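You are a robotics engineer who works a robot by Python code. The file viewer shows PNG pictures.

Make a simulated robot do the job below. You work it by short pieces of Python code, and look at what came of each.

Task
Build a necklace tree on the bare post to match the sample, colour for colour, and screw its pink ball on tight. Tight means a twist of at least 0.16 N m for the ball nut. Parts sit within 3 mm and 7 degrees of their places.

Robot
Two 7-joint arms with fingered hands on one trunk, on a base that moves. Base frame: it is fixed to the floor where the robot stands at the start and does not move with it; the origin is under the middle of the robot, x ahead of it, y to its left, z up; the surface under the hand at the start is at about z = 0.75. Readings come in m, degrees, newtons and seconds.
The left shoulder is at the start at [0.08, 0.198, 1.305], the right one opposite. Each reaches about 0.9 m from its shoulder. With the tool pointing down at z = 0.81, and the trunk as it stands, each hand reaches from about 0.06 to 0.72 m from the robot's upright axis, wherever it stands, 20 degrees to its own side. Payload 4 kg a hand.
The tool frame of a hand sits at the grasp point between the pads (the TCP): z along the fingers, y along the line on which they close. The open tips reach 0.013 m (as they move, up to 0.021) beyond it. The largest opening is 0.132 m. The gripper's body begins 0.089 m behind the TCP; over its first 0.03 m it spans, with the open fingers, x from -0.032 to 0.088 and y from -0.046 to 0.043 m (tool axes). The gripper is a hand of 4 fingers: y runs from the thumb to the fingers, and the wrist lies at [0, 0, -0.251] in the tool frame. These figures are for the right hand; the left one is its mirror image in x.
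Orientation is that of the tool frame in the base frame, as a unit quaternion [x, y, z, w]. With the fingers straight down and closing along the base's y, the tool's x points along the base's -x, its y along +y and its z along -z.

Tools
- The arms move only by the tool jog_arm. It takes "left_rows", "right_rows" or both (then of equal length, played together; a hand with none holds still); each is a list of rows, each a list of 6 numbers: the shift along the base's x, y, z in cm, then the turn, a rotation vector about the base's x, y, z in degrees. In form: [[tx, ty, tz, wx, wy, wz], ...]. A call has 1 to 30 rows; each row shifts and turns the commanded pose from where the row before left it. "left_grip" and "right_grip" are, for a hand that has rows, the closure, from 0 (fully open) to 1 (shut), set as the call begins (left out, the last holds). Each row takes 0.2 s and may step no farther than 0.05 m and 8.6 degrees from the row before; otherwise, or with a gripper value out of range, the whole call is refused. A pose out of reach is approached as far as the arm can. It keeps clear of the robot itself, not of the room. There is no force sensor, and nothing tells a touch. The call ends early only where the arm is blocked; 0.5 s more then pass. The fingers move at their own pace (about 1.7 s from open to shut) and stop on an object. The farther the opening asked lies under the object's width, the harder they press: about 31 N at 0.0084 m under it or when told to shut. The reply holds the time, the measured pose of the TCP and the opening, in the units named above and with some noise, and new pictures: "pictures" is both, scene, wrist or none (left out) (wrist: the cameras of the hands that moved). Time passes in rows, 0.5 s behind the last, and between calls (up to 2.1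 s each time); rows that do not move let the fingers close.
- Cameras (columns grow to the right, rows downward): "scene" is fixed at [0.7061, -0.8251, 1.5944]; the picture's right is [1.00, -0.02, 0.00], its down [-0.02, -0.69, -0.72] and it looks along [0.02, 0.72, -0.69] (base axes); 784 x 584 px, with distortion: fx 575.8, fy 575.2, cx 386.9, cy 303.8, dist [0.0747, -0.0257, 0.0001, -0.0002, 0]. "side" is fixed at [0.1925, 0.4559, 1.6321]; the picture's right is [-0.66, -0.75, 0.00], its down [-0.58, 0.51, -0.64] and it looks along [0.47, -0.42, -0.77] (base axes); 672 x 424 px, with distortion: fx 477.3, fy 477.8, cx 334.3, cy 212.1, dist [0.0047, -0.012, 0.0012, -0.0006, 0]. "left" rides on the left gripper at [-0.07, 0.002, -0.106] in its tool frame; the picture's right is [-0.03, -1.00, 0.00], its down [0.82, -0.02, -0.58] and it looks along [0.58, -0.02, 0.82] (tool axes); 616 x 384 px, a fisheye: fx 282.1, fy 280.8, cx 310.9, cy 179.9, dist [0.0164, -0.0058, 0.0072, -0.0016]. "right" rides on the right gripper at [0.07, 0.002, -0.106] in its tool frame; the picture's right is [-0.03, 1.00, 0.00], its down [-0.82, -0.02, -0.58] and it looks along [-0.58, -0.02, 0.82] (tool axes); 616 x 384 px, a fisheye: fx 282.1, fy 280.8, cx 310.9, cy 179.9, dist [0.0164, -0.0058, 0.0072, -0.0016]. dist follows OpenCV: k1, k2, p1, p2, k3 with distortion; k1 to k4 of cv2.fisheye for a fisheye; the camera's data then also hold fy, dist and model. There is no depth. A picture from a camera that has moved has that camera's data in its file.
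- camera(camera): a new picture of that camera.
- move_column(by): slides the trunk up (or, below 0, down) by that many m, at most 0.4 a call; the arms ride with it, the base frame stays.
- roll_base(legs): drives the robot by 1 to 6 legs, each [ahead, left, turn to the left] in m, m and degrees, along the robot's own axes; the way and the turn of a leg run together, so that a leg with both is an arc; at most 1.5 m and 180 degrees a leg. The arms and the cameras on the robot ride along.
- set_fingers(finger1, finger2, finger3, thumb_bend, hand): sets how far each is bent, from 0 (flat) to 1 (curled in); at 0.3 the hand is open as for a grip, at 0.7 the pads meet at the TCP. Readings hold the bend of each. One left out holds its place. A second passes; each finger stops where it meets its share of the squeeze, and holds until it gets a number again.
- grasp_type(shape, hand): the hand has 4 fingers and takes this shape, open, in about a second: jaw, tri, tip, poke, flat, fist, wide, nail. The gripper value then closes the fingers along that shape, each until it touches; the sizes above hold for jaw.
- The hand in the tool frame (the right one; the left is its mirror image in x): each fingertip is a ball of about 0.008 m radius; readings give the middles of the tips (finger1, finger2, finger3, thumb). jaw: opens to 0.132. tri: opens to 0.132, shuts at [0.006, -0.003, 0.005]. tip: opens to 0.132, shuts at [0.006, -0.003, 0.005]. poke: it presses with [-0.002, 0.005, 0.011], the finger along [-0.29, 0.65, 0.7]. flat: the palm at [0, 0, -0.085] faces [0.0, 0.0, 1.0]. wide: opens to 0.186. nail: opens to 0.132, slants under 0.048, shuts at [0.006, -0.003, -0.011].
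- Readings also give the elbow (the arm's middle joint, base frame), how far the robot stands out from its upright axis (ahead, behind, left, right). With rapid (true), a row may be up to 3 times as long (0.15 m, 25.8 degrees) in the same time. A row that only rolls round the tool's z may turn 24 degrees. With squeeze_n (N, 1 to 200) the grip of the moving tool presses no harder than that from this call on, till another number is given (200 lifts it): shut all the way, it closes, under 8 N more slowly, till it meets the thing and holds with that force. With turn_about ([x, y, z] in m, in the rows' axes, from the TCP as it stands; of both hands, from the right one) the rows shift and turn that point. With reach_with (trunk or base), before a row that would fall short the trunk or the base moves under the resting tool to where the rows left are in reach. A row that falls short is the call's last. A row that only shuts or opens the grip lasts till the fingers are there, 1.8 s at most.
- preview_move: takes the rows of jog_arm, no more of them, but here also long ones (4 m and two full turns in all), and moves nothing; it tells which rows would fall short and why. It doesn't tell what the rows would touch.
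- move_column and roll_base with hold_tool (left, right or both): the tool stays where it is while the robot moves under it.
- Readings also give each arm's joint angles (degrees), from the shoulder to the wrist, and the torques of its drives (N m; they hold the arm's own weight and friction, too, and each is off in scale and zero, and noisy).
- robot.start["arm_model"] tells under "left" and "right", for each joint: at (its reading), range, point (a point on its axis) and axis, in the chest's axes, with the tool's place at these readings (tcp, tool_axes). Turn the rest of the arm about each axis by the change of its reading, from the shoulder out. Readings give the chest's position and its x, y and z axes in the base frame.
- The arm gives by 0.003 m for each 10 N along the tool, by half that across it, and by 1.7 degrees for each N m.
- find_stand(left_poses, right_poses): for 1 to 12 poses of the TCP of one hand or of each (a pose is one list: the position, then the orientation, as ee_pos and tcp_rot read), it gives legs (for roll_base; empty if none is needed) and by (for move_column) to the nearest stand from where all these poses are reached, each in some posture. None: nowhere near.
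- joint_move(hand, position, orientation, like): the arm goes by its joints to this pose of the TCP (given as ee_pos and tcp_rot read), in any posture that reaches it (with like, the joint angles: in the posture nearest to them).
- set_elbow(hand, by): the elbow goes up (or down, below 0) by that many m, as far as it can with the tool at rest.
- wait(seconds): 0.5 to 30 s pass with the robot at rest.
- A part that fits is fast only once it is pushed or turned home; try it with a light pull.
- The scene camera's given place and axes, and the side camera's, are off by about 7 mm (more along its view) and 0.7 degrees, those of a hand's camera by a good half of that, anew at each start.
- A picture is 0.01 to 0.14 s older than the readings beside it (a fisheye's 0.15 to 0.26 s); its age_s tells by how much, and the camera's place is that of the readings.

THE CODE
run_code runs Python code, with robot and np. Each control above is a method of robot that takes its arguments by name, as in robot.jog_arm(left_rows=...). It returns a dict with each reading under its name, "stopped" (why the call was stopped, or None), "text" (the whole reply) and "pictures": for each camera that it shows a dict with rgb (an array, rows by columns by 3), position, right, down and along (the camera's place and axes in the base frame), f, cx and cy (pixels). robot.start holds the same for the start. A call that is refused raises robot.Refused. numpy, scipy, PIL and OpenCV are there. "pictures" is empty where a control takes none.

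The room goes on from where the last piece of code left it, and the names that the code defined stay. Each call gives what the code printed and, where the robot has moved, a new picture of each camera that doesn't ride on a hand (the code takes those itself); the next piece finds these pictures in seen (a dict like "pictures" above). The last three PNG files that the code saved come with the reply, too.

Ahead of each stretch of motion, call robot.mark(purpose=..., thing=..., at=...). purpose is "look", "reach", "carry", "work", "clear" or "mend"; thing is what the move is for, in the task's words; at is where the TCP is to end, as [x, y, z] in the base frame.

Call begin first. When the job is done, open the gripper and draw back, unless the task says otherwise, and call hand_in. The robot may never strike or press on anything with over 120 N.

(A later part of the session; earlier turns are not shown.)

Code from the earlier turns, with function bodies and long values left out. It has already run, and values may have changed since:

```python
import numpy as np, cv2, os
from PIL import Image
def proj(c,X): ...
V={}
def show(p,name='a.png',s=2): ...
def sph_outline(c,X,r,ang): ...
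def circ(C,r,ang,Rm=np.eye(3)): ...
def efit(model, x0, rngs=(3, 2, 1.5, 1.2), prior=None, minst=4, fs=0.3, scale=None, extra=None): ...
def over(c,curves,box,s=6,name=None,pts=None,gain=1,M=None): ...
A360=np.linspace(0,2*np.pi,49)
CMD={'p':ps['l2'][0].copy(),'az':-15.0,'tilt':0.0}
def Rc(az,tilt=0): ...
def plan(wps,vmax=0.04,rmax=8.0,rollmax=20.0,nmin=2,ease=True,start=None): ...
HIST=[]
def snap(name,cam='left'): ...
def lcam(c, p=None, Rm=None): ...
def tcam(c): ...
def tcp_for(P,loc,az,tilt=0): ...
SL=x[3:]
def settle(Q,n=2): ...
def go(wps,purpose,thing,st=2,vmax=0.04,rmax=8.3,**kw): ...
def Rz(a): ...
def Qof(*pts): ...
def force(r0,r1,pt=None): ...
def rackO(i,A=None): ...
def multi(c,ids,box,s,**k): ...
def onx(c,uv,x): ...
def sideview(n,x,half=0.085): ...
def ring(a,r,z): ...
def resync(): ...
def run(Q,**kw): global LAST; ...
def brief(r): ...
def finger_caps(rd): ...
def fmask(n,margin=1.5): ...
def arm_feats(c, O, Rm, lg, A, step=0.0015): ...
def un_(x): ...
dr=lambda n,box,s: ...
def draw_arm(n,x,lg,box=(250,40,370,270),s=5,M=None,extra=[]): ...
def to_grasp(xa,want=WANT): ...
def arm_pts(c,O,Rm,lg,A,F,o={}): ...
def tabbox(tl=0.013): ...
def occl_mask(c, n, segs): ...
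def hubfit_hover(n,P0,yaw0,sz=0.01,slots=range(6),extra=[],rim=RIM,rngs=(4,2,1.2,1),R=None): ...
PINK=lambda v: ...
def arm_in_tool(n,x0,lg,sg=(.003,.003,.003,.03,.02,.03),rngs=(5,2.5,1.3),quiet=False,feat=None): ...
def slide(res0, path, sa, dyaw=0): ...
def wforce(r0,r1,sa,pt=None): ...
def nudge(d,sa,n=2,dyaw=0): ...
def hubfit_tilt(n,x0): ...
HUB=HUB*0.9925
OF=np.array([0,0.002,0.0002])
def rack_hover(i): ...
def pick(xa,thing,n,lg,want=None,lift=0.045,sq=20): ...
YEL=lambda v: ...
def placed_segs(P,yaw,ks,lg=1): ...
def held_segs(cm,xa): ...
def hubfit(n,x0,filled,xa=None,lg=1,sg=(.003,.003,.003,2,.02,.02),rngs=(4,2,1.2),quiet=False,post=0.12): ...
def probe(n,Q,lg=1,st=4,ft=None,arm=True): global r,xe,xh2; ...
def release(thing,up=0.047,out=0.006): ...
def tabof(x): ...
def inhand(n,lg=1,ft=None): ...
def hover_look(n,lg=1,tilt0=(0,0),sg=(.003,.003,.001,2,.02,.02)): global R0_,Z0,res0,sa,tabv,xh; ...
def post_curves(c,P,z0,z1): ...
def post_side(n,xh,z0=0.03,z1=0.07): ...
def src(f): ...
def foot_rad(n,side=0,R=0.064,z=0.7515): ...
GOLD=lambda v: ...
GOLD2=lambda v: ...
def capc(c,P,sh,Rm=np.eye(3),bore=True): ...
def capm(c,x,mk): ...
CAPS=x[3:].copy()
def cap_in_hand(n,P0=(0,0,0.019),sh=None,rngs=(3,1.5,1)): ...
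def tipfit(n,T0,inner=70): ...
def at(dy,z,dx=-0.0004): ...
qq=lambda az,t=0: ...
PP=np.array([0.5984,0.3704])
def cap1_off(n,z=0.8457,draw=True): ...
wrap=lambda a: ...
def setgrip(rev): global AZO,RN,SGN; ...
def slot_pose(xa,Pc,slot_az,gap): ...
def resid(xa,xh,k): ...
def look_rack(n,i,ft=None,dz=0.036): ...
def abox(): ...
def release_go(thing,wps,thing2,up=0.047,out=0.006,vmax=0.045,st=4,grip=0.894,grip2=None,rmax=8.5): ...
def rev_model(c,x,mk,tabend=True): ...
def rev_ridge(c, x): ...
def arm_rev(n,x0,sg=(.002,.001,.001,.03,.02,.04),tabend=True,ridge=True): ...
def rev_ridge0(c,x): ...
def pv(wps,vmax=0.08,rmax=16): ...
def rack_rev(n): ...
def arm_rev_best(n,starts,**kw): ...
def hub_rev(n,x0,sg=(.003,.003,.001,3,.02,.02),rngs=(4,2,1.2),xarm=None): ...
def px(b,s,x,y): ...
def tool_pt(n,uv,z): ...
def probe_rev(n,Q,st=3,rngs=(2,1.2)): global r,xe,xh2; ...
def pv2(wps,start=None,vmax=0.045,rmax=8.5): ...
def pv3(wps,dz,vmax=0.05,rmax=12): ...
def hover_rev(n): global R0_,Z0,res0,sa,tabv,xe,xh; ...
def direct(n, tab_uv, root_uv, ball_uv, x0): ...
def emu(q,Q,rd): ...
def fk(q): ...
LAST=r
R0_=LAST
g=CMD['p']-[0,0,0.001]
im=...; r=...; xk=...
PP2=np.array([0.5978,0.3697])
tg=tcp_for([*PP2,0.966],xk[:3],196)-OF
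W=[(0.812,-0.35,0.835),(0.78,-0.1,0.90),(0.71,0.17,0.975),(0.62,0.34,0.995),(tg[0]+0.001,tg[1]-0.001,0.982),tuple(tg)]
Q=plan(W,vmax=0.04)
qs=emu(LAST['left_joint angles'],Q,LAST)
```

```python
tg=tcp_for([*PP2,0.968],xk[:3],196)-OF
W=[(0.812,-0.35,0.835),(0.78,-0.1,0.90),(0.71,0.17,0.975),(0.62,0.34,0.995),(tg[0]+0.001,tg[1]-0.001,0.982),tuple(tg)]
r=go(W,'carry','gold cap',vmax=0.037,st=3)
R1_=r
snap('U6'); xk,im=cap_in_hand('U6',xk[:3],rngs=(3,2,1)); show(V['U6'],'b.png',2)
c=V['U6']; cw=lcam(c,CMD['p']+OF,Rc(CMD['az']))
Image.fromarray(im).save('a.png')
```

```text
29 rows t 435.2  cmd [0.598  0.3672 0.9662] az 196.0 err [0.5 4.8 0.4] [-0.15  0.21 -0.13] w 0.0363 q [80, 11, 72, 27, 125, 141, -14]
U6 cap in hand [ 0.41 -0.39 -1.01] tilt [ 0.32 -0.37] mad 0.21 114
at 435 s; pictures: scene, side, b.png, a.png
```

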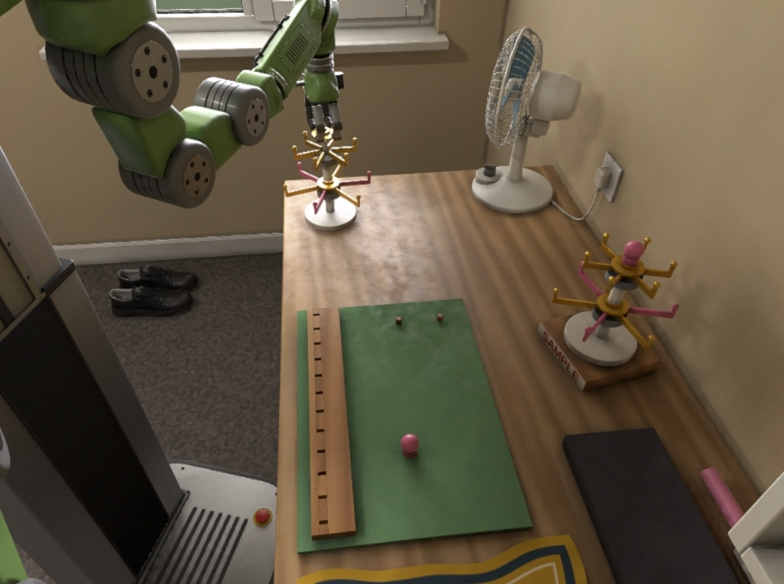

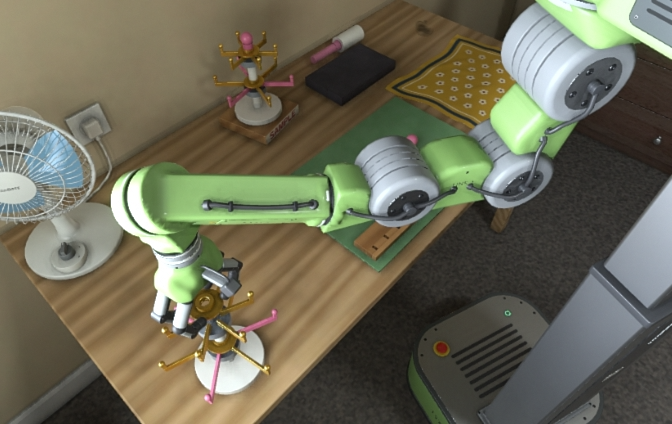

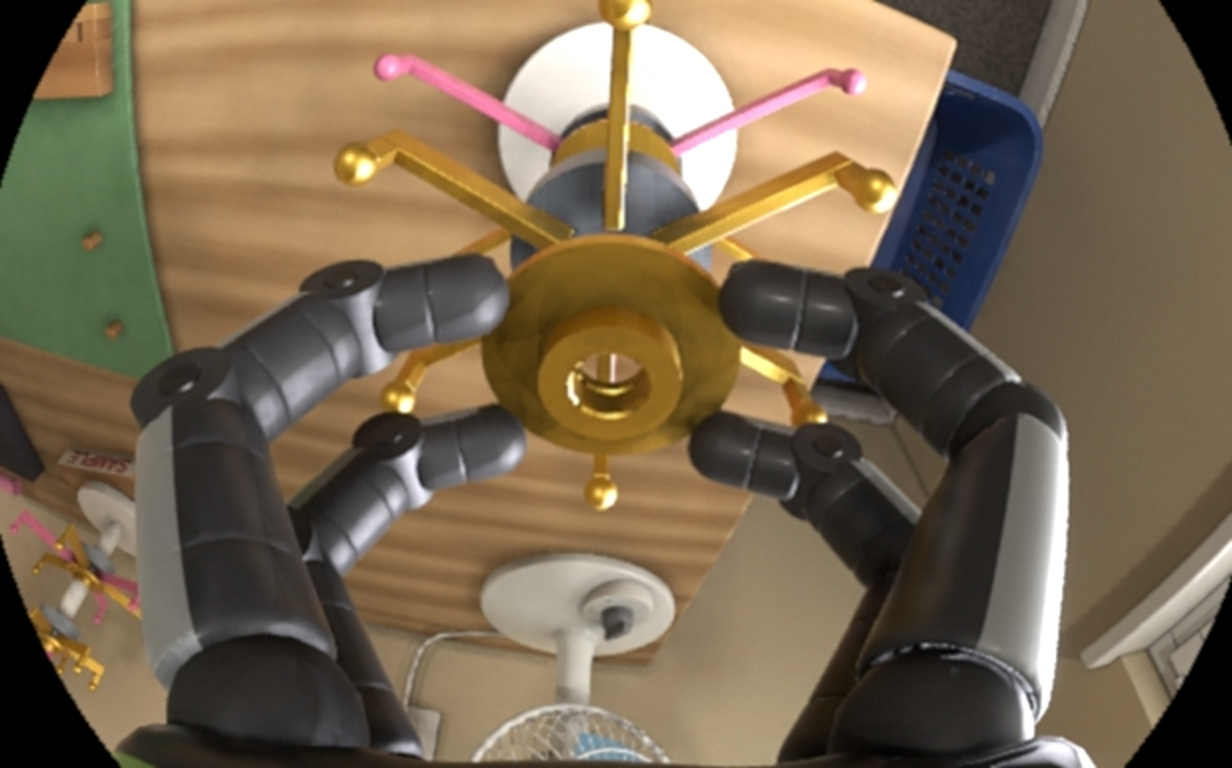

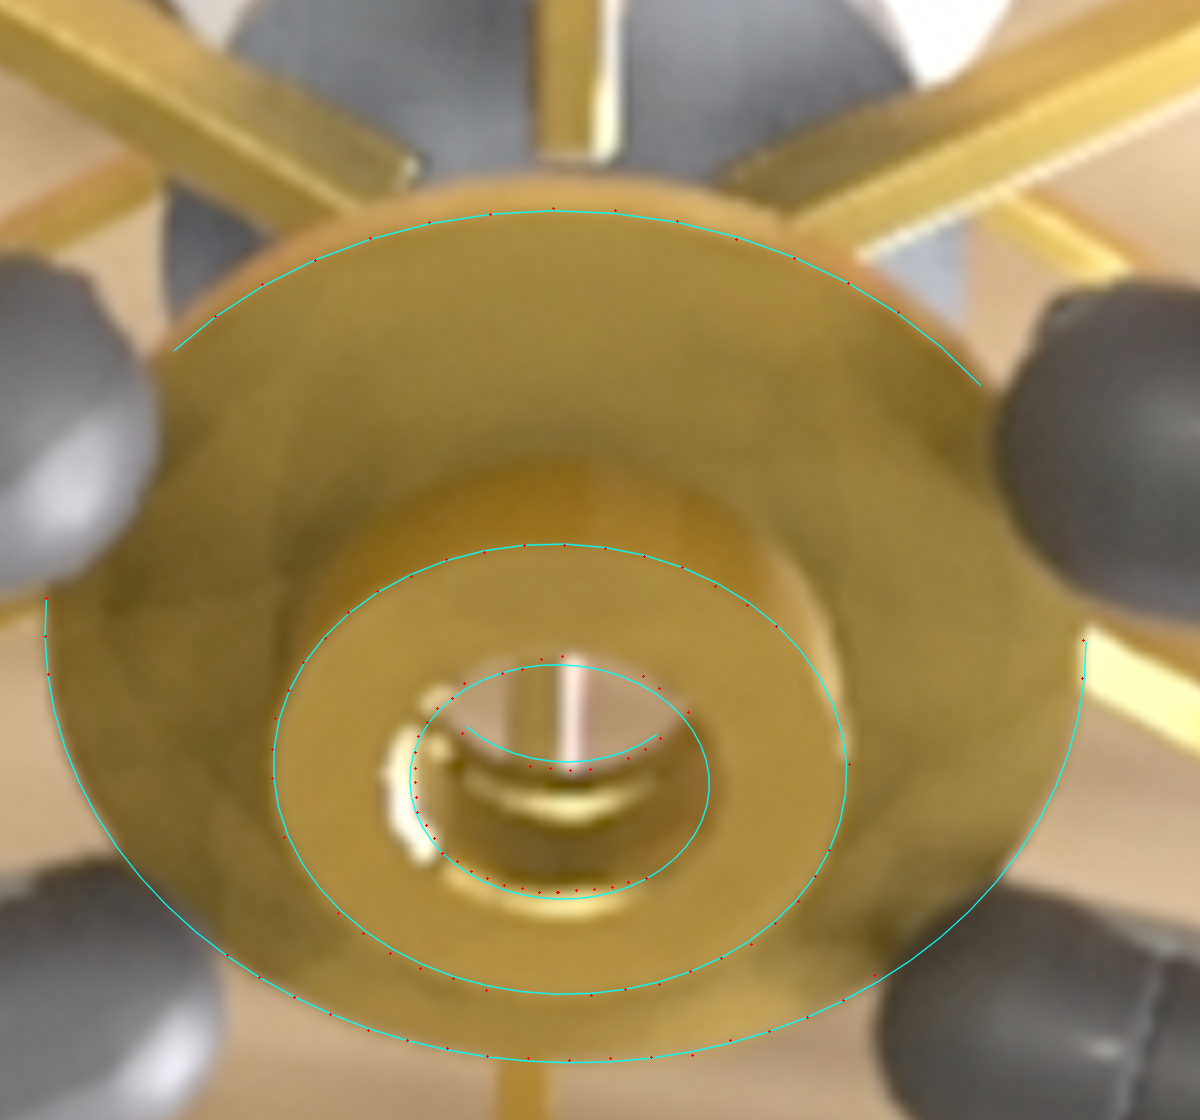

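```python
def hub2_off(n,draw=True):
    cm=V[n]['cmd']; cw=lcam(V[n],cm['p']+OF,Rc(cm['az'])); d=cw['position'][:2]-PP; a=np.arctan2(d[1],d[0])
    A=[a+np.radians(np.linspace(lo,hi,10)) for lo,hi in ((10,45),(-45,-10),(72,95),(-95,-72))]
    f=lambda x:[circ([x[0],x[1],0.9217],HUB[0],k) for k in A]
    x,info=efit(lambda x:[(cw,k,{}) for k in f(x)],PP2,rngs=(3,1.5,1),scale=[1e-3]*2,prior=(PP2,np.array([.003,.003]))); print('hub2 at',(x*1e3).round(2),info['n'],round(info['mad'],2))
    return x,cw,f(x),info
xh,cw,cv_,info=hub2_off('U6')
over(cw,cv_+[circ([*xh,0.956],0.004,A360)],(225,20,395,200),6,name='a.png',M=info['M'],gain=1.3)
print('cap centre',(CMD['p']+OF+Rc(196)@xk[:3]).round(4))
```

```text
hub2 at [598.25 368.69] 35 0.29
cap centre [0.5983 0.3697 0.9674]
at 435 s; pictures: a.png
```

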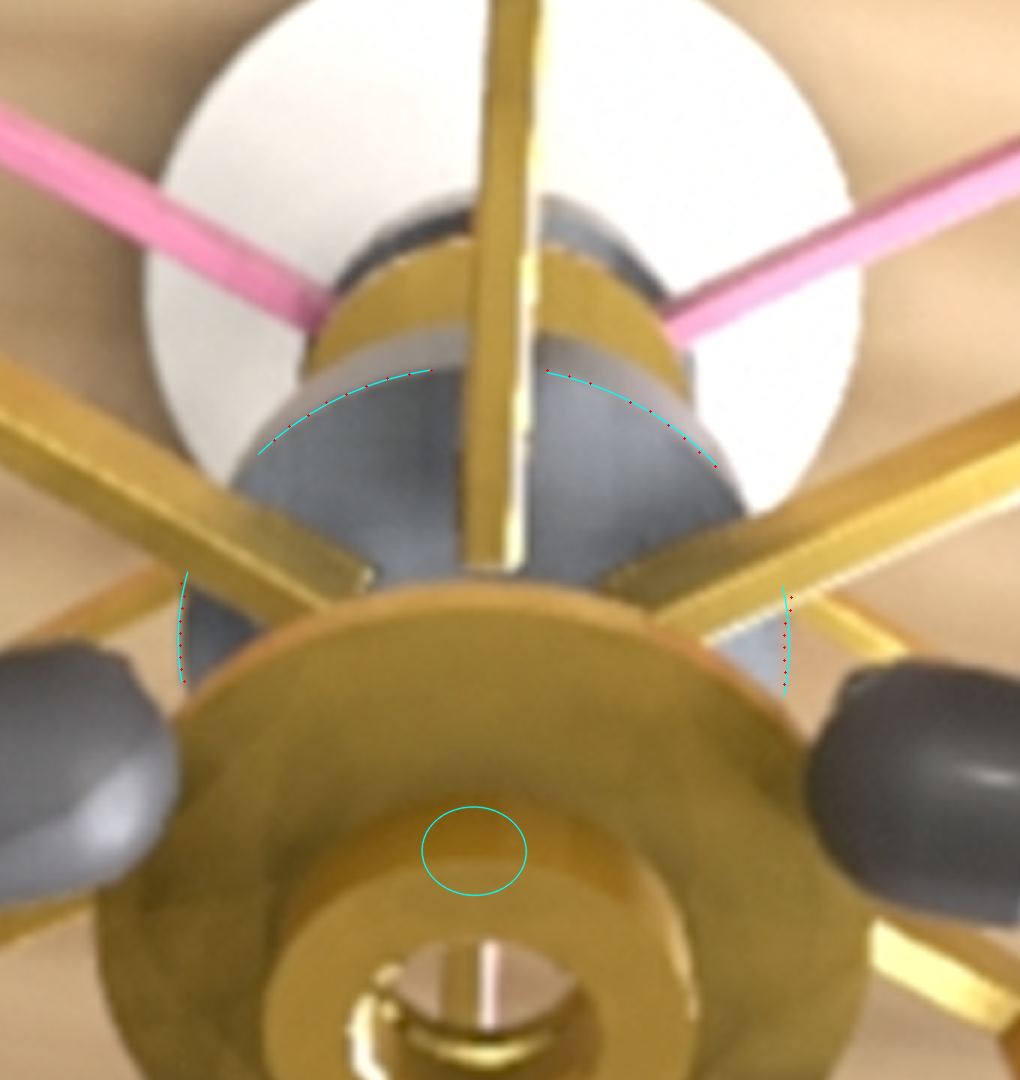

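```python
g=CMD['p']+[0,-0.0007,0]
r=go([(g[0],g[1],0.958),(g[0],g[1],0.9435)],'carry','gold cap',vmax=0.007,st=3)
print('force',force(R1_,r).round(1))
snap('U7'); xk,im=cap_in_hand('U7',xk[:3],rngs=(3,2,1)); show(V['U7'],'b.png',2)
c=V['U7']; ct=tcam(c); cw=lcam(c,CMD['p']+OF,Rc(196)); cc=CMD['p']+OF+Rc(196)@xk[:3]; print(cc)
over(cw,[circ([cc[0],cc[1],0.956],0.004,A360)],(235,95,385,235),8,name='a.png',gain=1.3)
```

```text
9 rows t 437.1  cmd [0.598  0.3665 0.9435] az 196.0 err [0.5 5.1 1. ] [-0.27  0.31 -0.26] w 0.0361 q [80, 10, 68, 30, 127, 138, -12]
force [0.1 0.1 0.4]
U7 cap in hand [ 0.4  -0.41 -0.71] tilt [0.44 0.14] mad 0.28 110
[0.5983 0.369  0.9444]
at 437 s; pictures: scene, side, b.png, a.png
```

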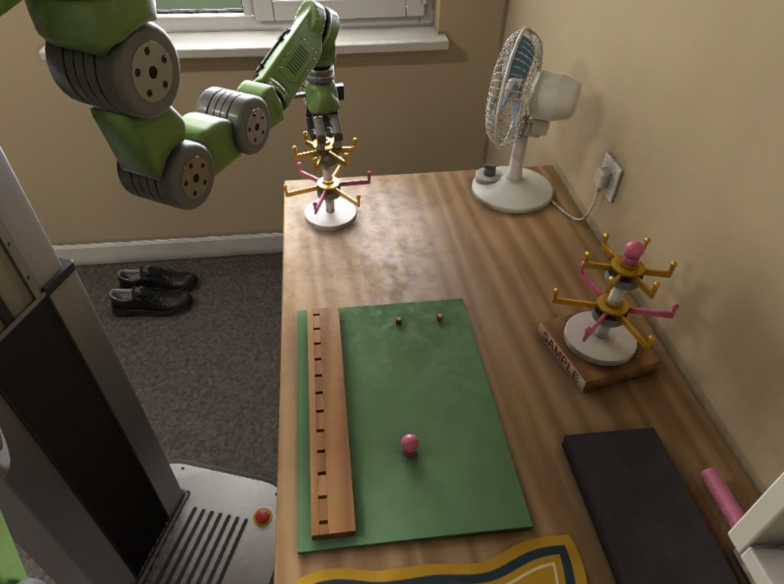

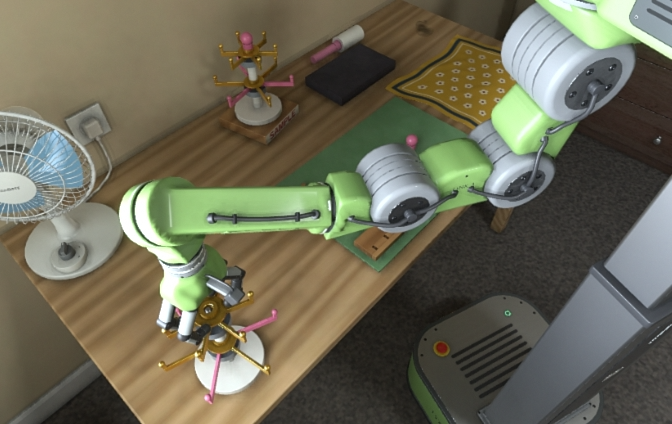

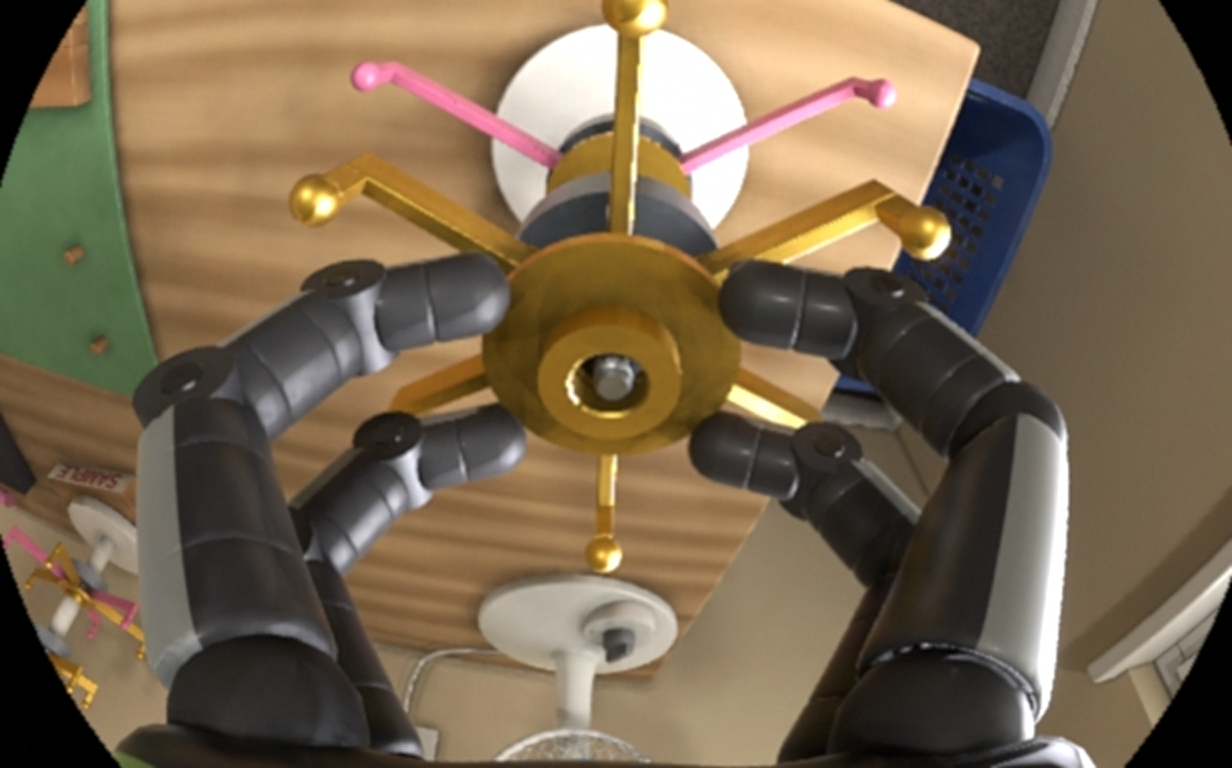

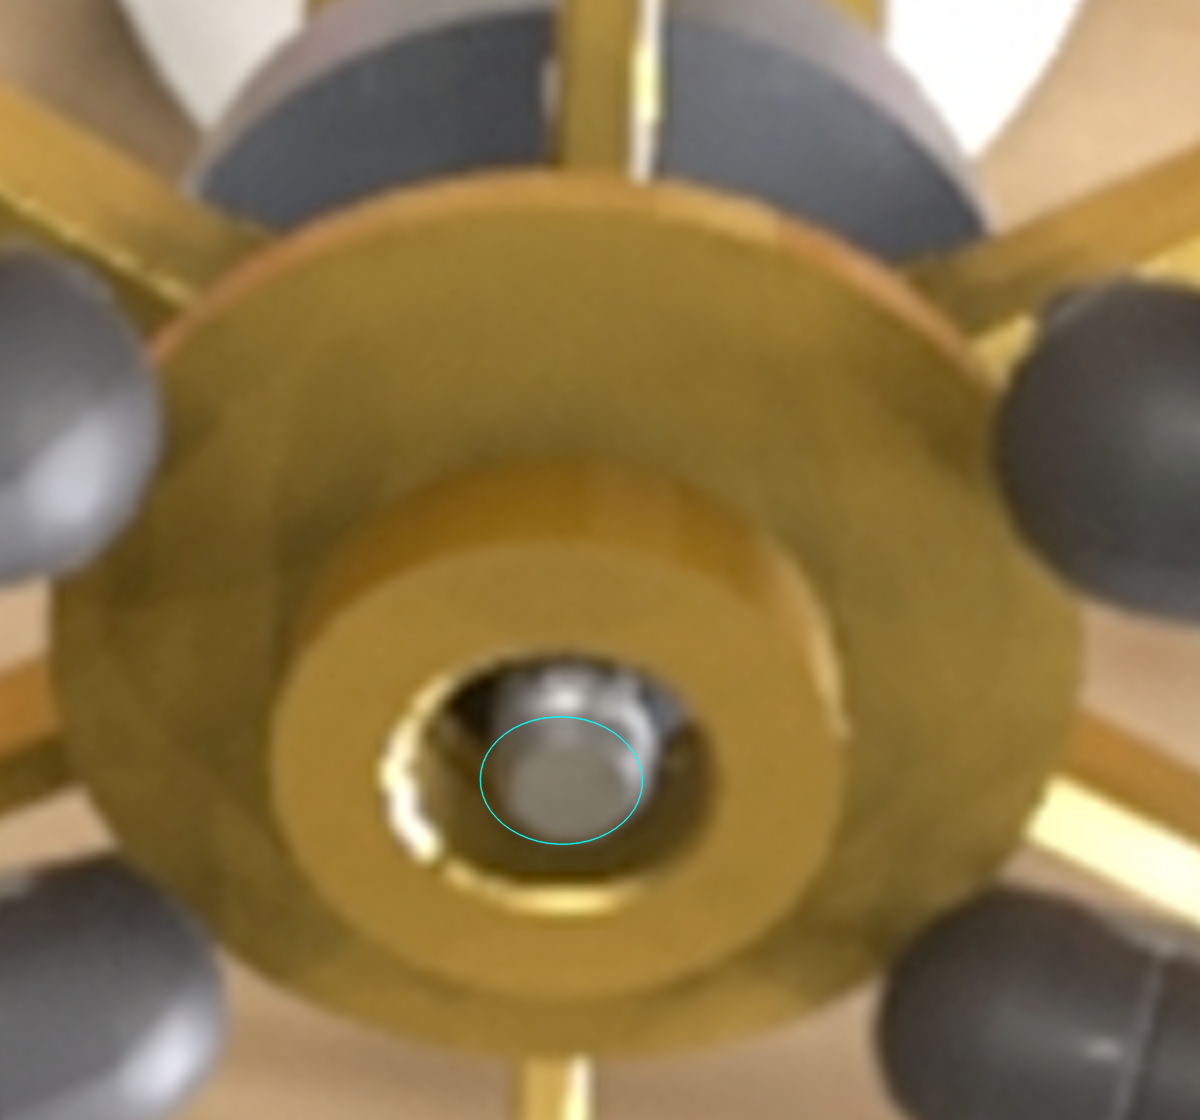

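```python
print(SL)
def wcam(n):
    cm=V[n]['cmd']; return lcam(V[n],cm['p']+OF,Rc(cm['az'],cm['tilt']))
B0=np.array([0.757,-0.3125,0.7846]); ims=[]
cams=[wcam(n) for n in ('U2','U3','U5')]
xb,info=efit(lambda x:[(c,sph_outline(c,x[:3],x[3],np.radians(np.linspace(-80,170,40))),{}) for c in cams],np.r_[B0,0.0142],rngs=(5,3,2,1.2),scale=[1e-3]*4)
print(xb.round(4),info['mad'],info['n'])
for c in cams:
    u=proj(c,xb[None,:3])[0]; ims.append(over(c,[sph_outline(c,xb[:3],xb[3],A360),circ([xb[0],xb[1],0.7564],0.012,A360)],(u[0]-60,u[1]-60,u[0]+40,u[1]+40),6,gain=1.3))
Image.fromarray(np.hstack(ims)).save('a.png')
ims=[]
for c in cams:
    u=proj(c,xb[None,:3])[0]; ims.append(over(c,[],(u[0]-60,u[1]-60,u[0]+40,u[1]+40),6,gain=1.5))
Image.fromarray(np.hstack(ims)).save('b.png')
```

```text
[0.0494 0.0109 0.0075]
[ 0.758  -0.3156  0.784   0.0145] 0.43185410860159734 93
at 437 s; pictures: a.png, b.png
```

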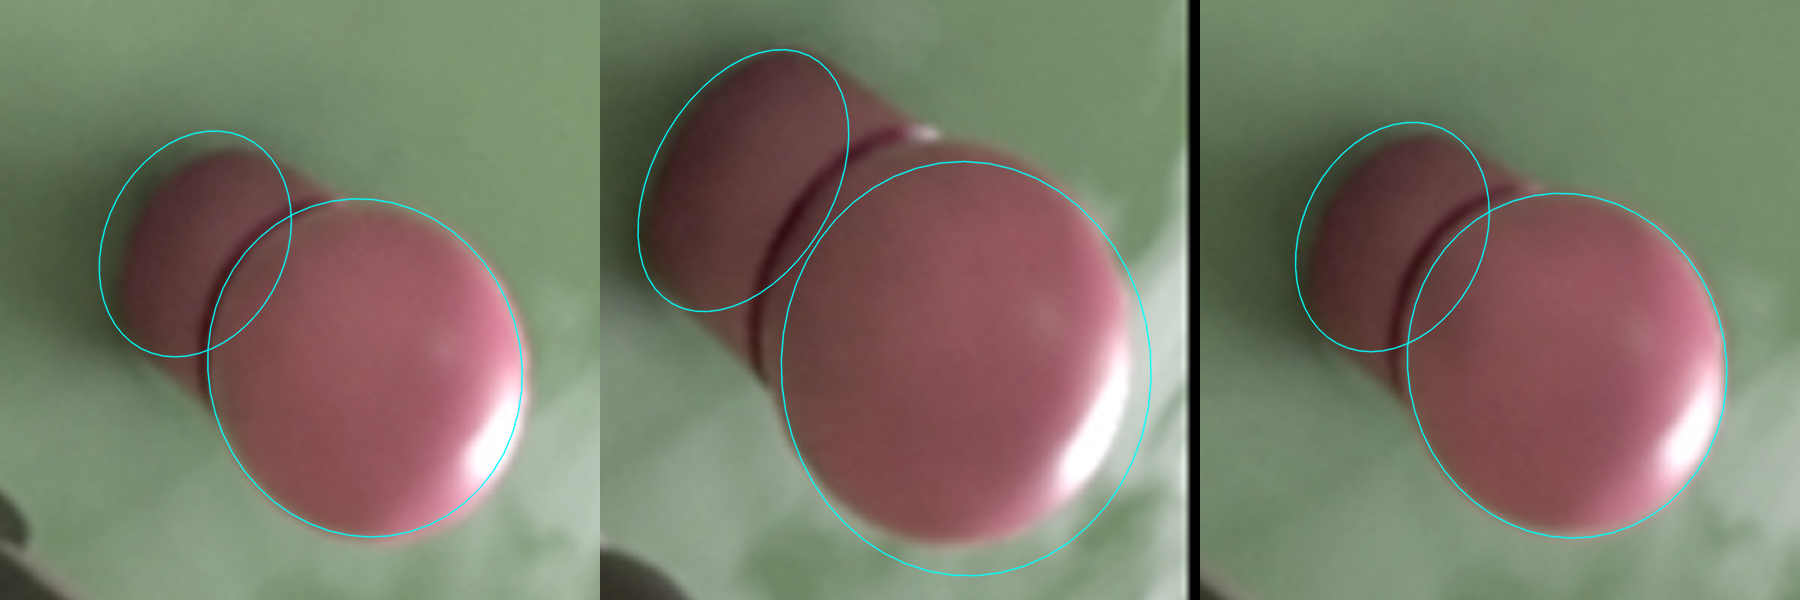

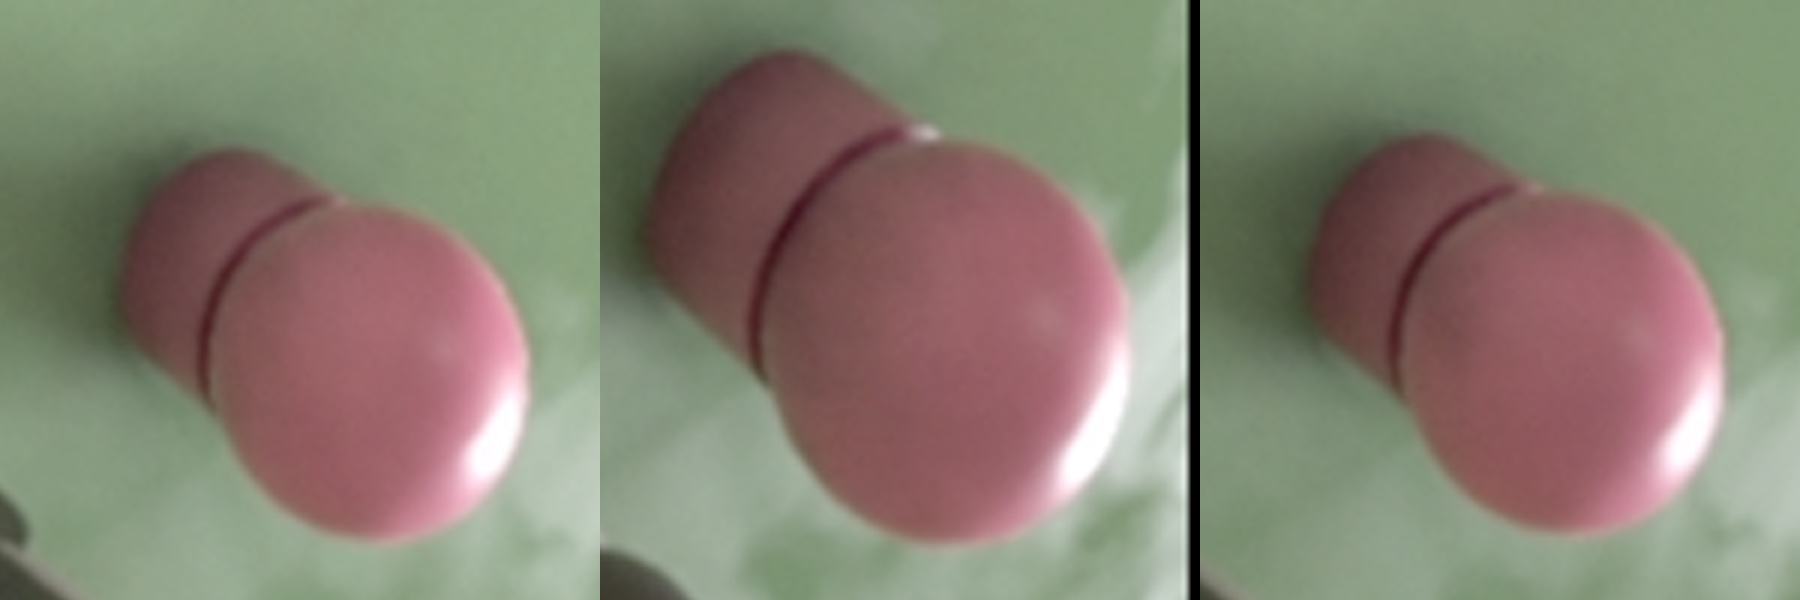

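```python
g=CMD['p']+Rc(196)@[0,-0.0003,0]
r=go([(g[0],g[1],0.9362)],'carry','gold cap',vmax=0.004,st=2)
print('force',force(R1_,r).round(1))
snap('U8'); xk,im=cap_in_hand('U8',xk[:3],rngs=(3,2,1)); Image.fromarray(im).save('a.png')
print([(round(h[1]['time_s']),h[1]['left_shape'],h[1]['left_gripper_width']) for h in HIST[:16]])
```

```text
6 rows t 438.4  cmd [0.5979 0.3668 0.9362] az 196.0 err [0.1 4.6 1.1] [-0.16  0.32 -0.26] w 0.0361 q [80, 10, 67, 30, 128, 137, -11]
force [0.5 0.6 0.5]
U8 cap in hand [ 0.32 -0.38 -0.94] tilt [ 0.74 -0.01] mad 0.25 110
[(8, 'tri', 0.0525), (10, 'tri', 0.0525), (14, 'fingers', 0.0534), (16, 'fingers', 0.0534), (19, 'fingers', 0.0534), (21, 'fingers', 0.0534), (27, 'jaw', 0.0727), (28, 'jaw', 0.0727), (30, 'jaw', 0.0429), (35, 'jaw', 0.0414), (38, 'jaw', 0.0416), (40, 'jaw', 0.0416), (42, 'jaw', 0.0416), (44, 'jaw', 0.0414), (46, 'jaw', 0.0605), (50, 'jaw', 0.0257)]
at 438 s; pictures: scene, side, a.png
```

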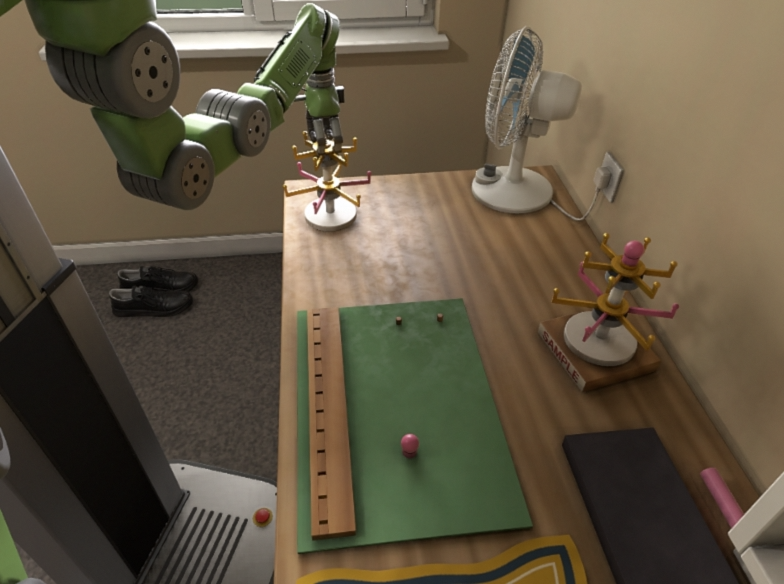

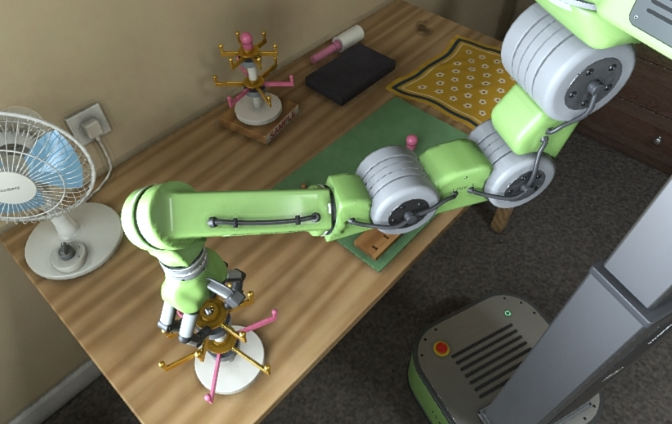

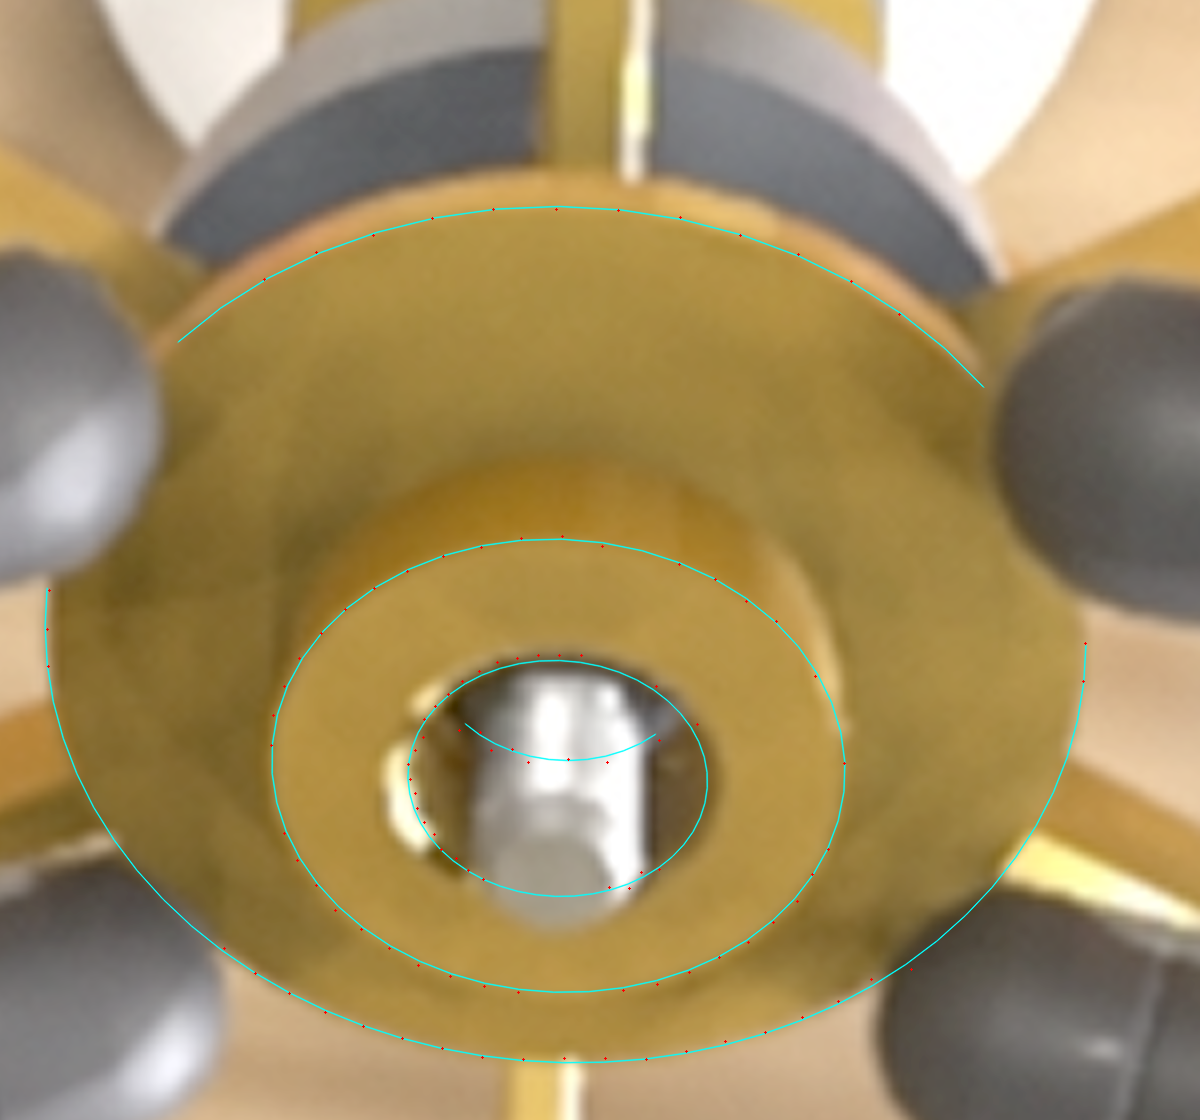

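```python
g=CMD['p'].copy(); e=g+[0,0,0.048]
Q1=np.vstack([Qof(g+[0,0,.0001],g+[0,0,.0002],g+[0,0,.0004]),plan([tuple(e)],vmax=0.016,start=dict(CMD,p=g+[0,0,.0004]))[1:]])
robot.mark(purpose='clear',thing='gold cap',at=e.round(4).tolist()); r=run(settle(Q1,1),left_grip=0.62)
snap('U9'); show(V['U9'],'b.png',2)
cw=wcam('U9'); over(cw,[],(235,20,385,170),7,name='a.png',gain=1.2)
```

```text
t 441.2  cmd [0.5979 0.3668 0.9842] az 196.0 err [0.1 3.3 1.1] [-0.16  0.32 -0.26] w 0.0493 q [80, 12, 74, 25, 123, 144, -16]
at 441 s; pictures: scene, side, b.png, a.png
```

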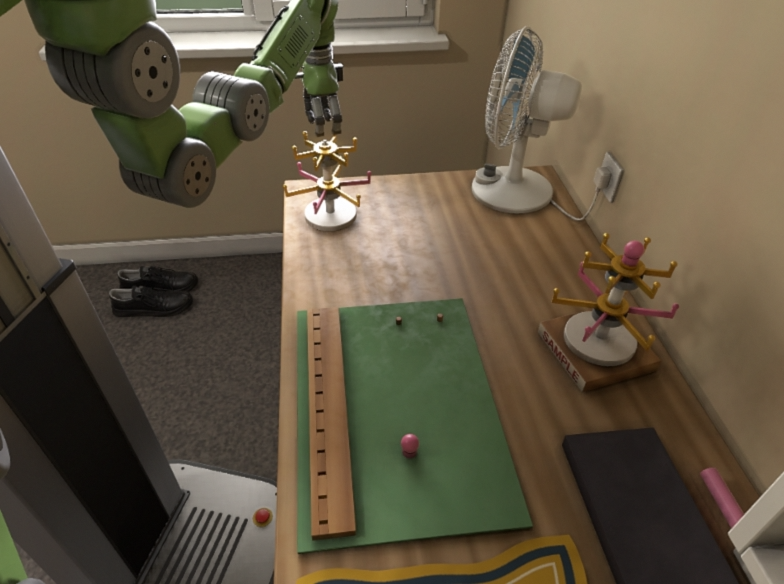

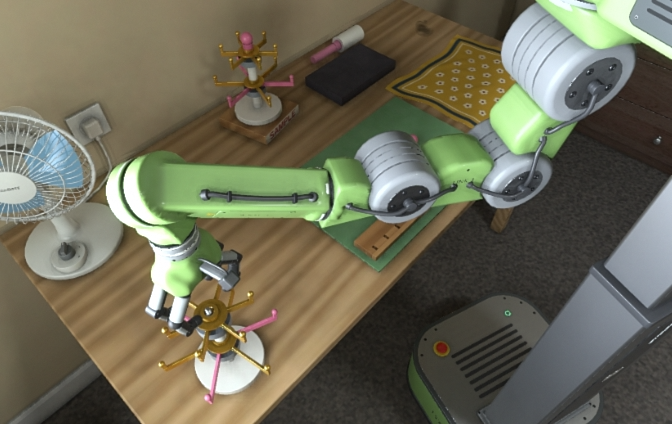

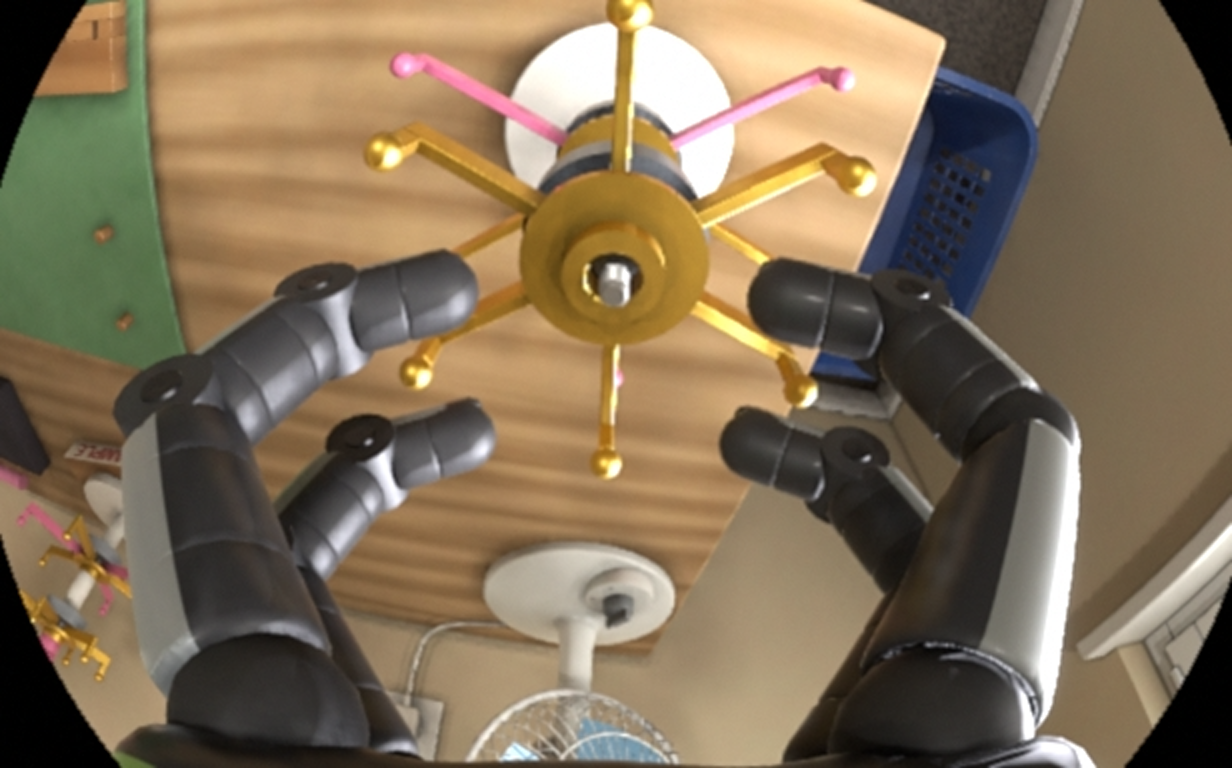

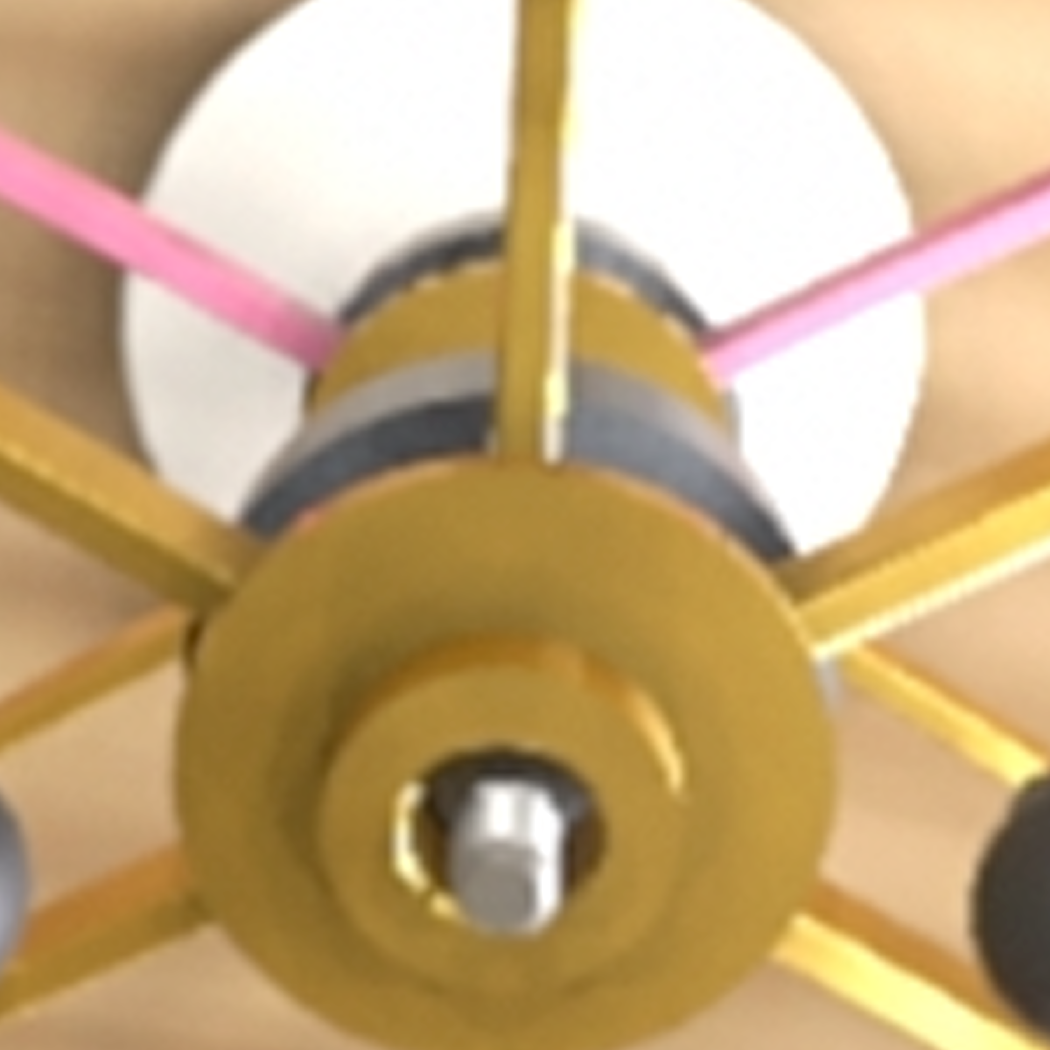

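```python
xc,im=cap_in_hand('U9',(0.0003,0,0.050),rngs=(4,2,1))
C2=CMD['p']+OF+Rc(196)@xc[:3]; print('cap2 bottom',C2.round(4))
xh,cw,cv_,info=hub2_off('U9')
cw=wcam('U9')
over(cw,[circ([*C2[:2],C2[2]+CAPS[3]],CAPS[2],A360),circ([*C2[:2],C2[2]+CAPS[1]],CAPS[0],A360),circ([*C2[:2],0.9555],0.003,A360),circ([*C2[:2],0.9545],0.004,A360)],(255,75,365,185),9,name='a.png',gain=1.2)
# ball refit from the two free-hanging views + earlier estimate
cams=[wcam(n) for n in ('U2','U5')]
xb,info=efit(lambda x:[(c,sph_outline(c,x[:3],x[3],np.radians(np.linspace(-80,170,40))),{}) for c in cams],np.r_[B0,0.0142],rngs=(5,3,2,1.2),scale=[1e-3]*4,prior=(np.r_[B0,0.0142],np.array([.01,.01,.0003,.001])))
print(xb.round(4),info['mad'])
W=[(0.63,0.33,1.0),(0.72,0.15,0.975),(0.765,-0.1,0.90),(0.759,-0.29,0.845),(0.7575,-0.3165,0.828)]
Q=plan(W,vmax=0.045); qs=emu(LAST['left_joint angles'],Q,LAST); print(len(Q)); print(qs[::3].round(0)); print(qs[-1].round(0))
```

```text
U9 cap in hand [ 0.57 -0.51 46.79] tilt [-0.71 -0.83] mad 0.22 132
cap2 bottom [0.5984 0.3694 0.9376]
hub2 at [597.23 368.98] 17 0.26
[ 0.758  -0.3162  0.7845  0.0144] 0.41950496291012496
20
[[ 78.  11.  76.  25. 121. 146. -16.]
 [ 66.  -4.  88.  30. 116. 153.  -9.]
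 [ 49. -20.  92.  44. 113. 156.   4.]
 [ 31. -26.  83.  59. 113. 156.  23.]
 [ 12. -23.  68.  69. 116. 153.  45.]
 [ -7. -12.  52.  73. 120. 148.  68.]
 [-17.  -1.  38.  71. 128. 137.  86.]]
[-17.  -1.  38.  71. 128. 137.  86.]
at 441 s; pictures: a.png
```

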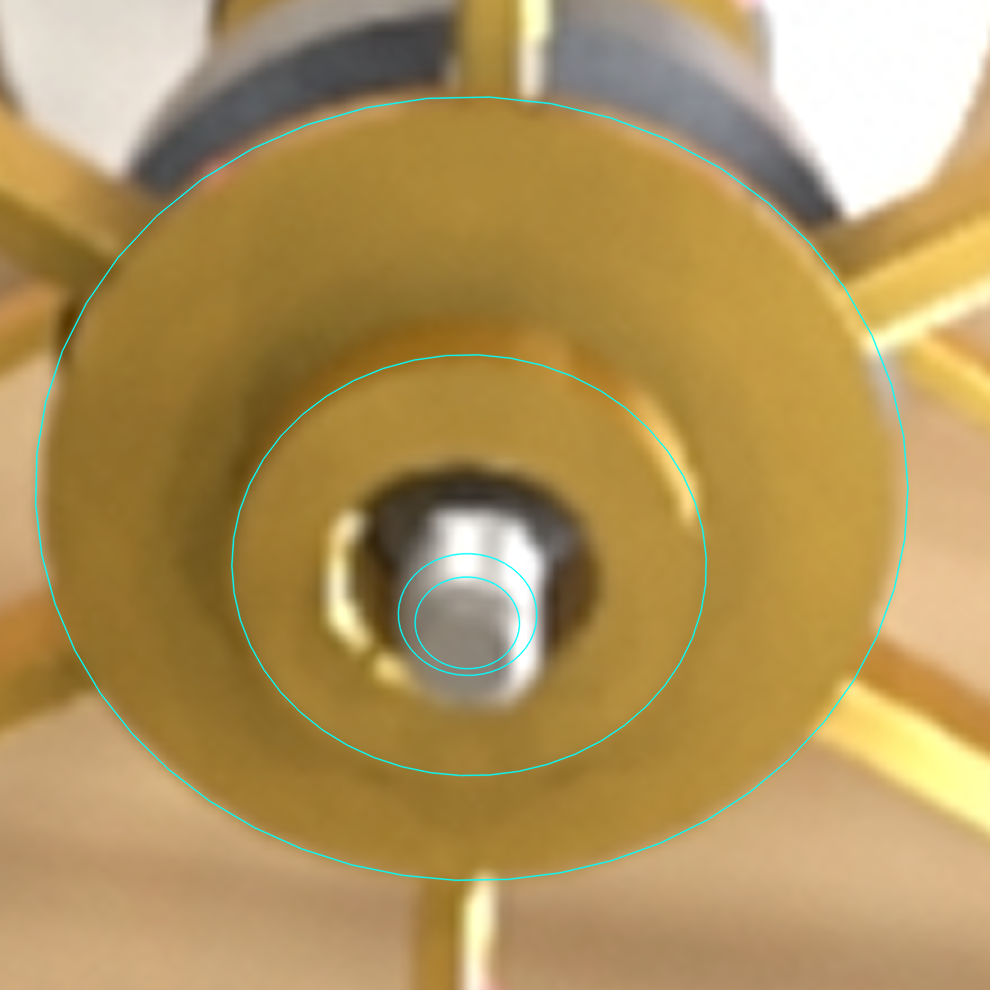

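```python
snap('U10'); xc,im=cap_in_hand('U10',(0.0003,0,0.049),rngs=(4,2,1))
C2=CMD['p']+OF+Rc(196)@xc[:3]; print('cap2 bottom',C2.round(4))
xh,cw,cv_,info=hub2_off('U10')
cw=wcam('U10')
over(cw,[circ([*C2[:2],C2[2]+CAPS[3]],CAPS[2],A360),circ([*C2[:2],C2[2]+CAPS[1]],CAPS[0],A360),circ([*C2[:2],0.956],0.003,A360)],(255,75,365,185),9,name='a.png',gain=1.2)
```

```text
U10 cap in hand [ 0.46 -0.52 46.58] tilt [-0.6  -0.86] mad 0.22 129
cap2 bottom [0.5982 0.3694 0.9378]
hub2 at [596.34 368.68] 26 0.31
at 441 s; pictures: a.png
```

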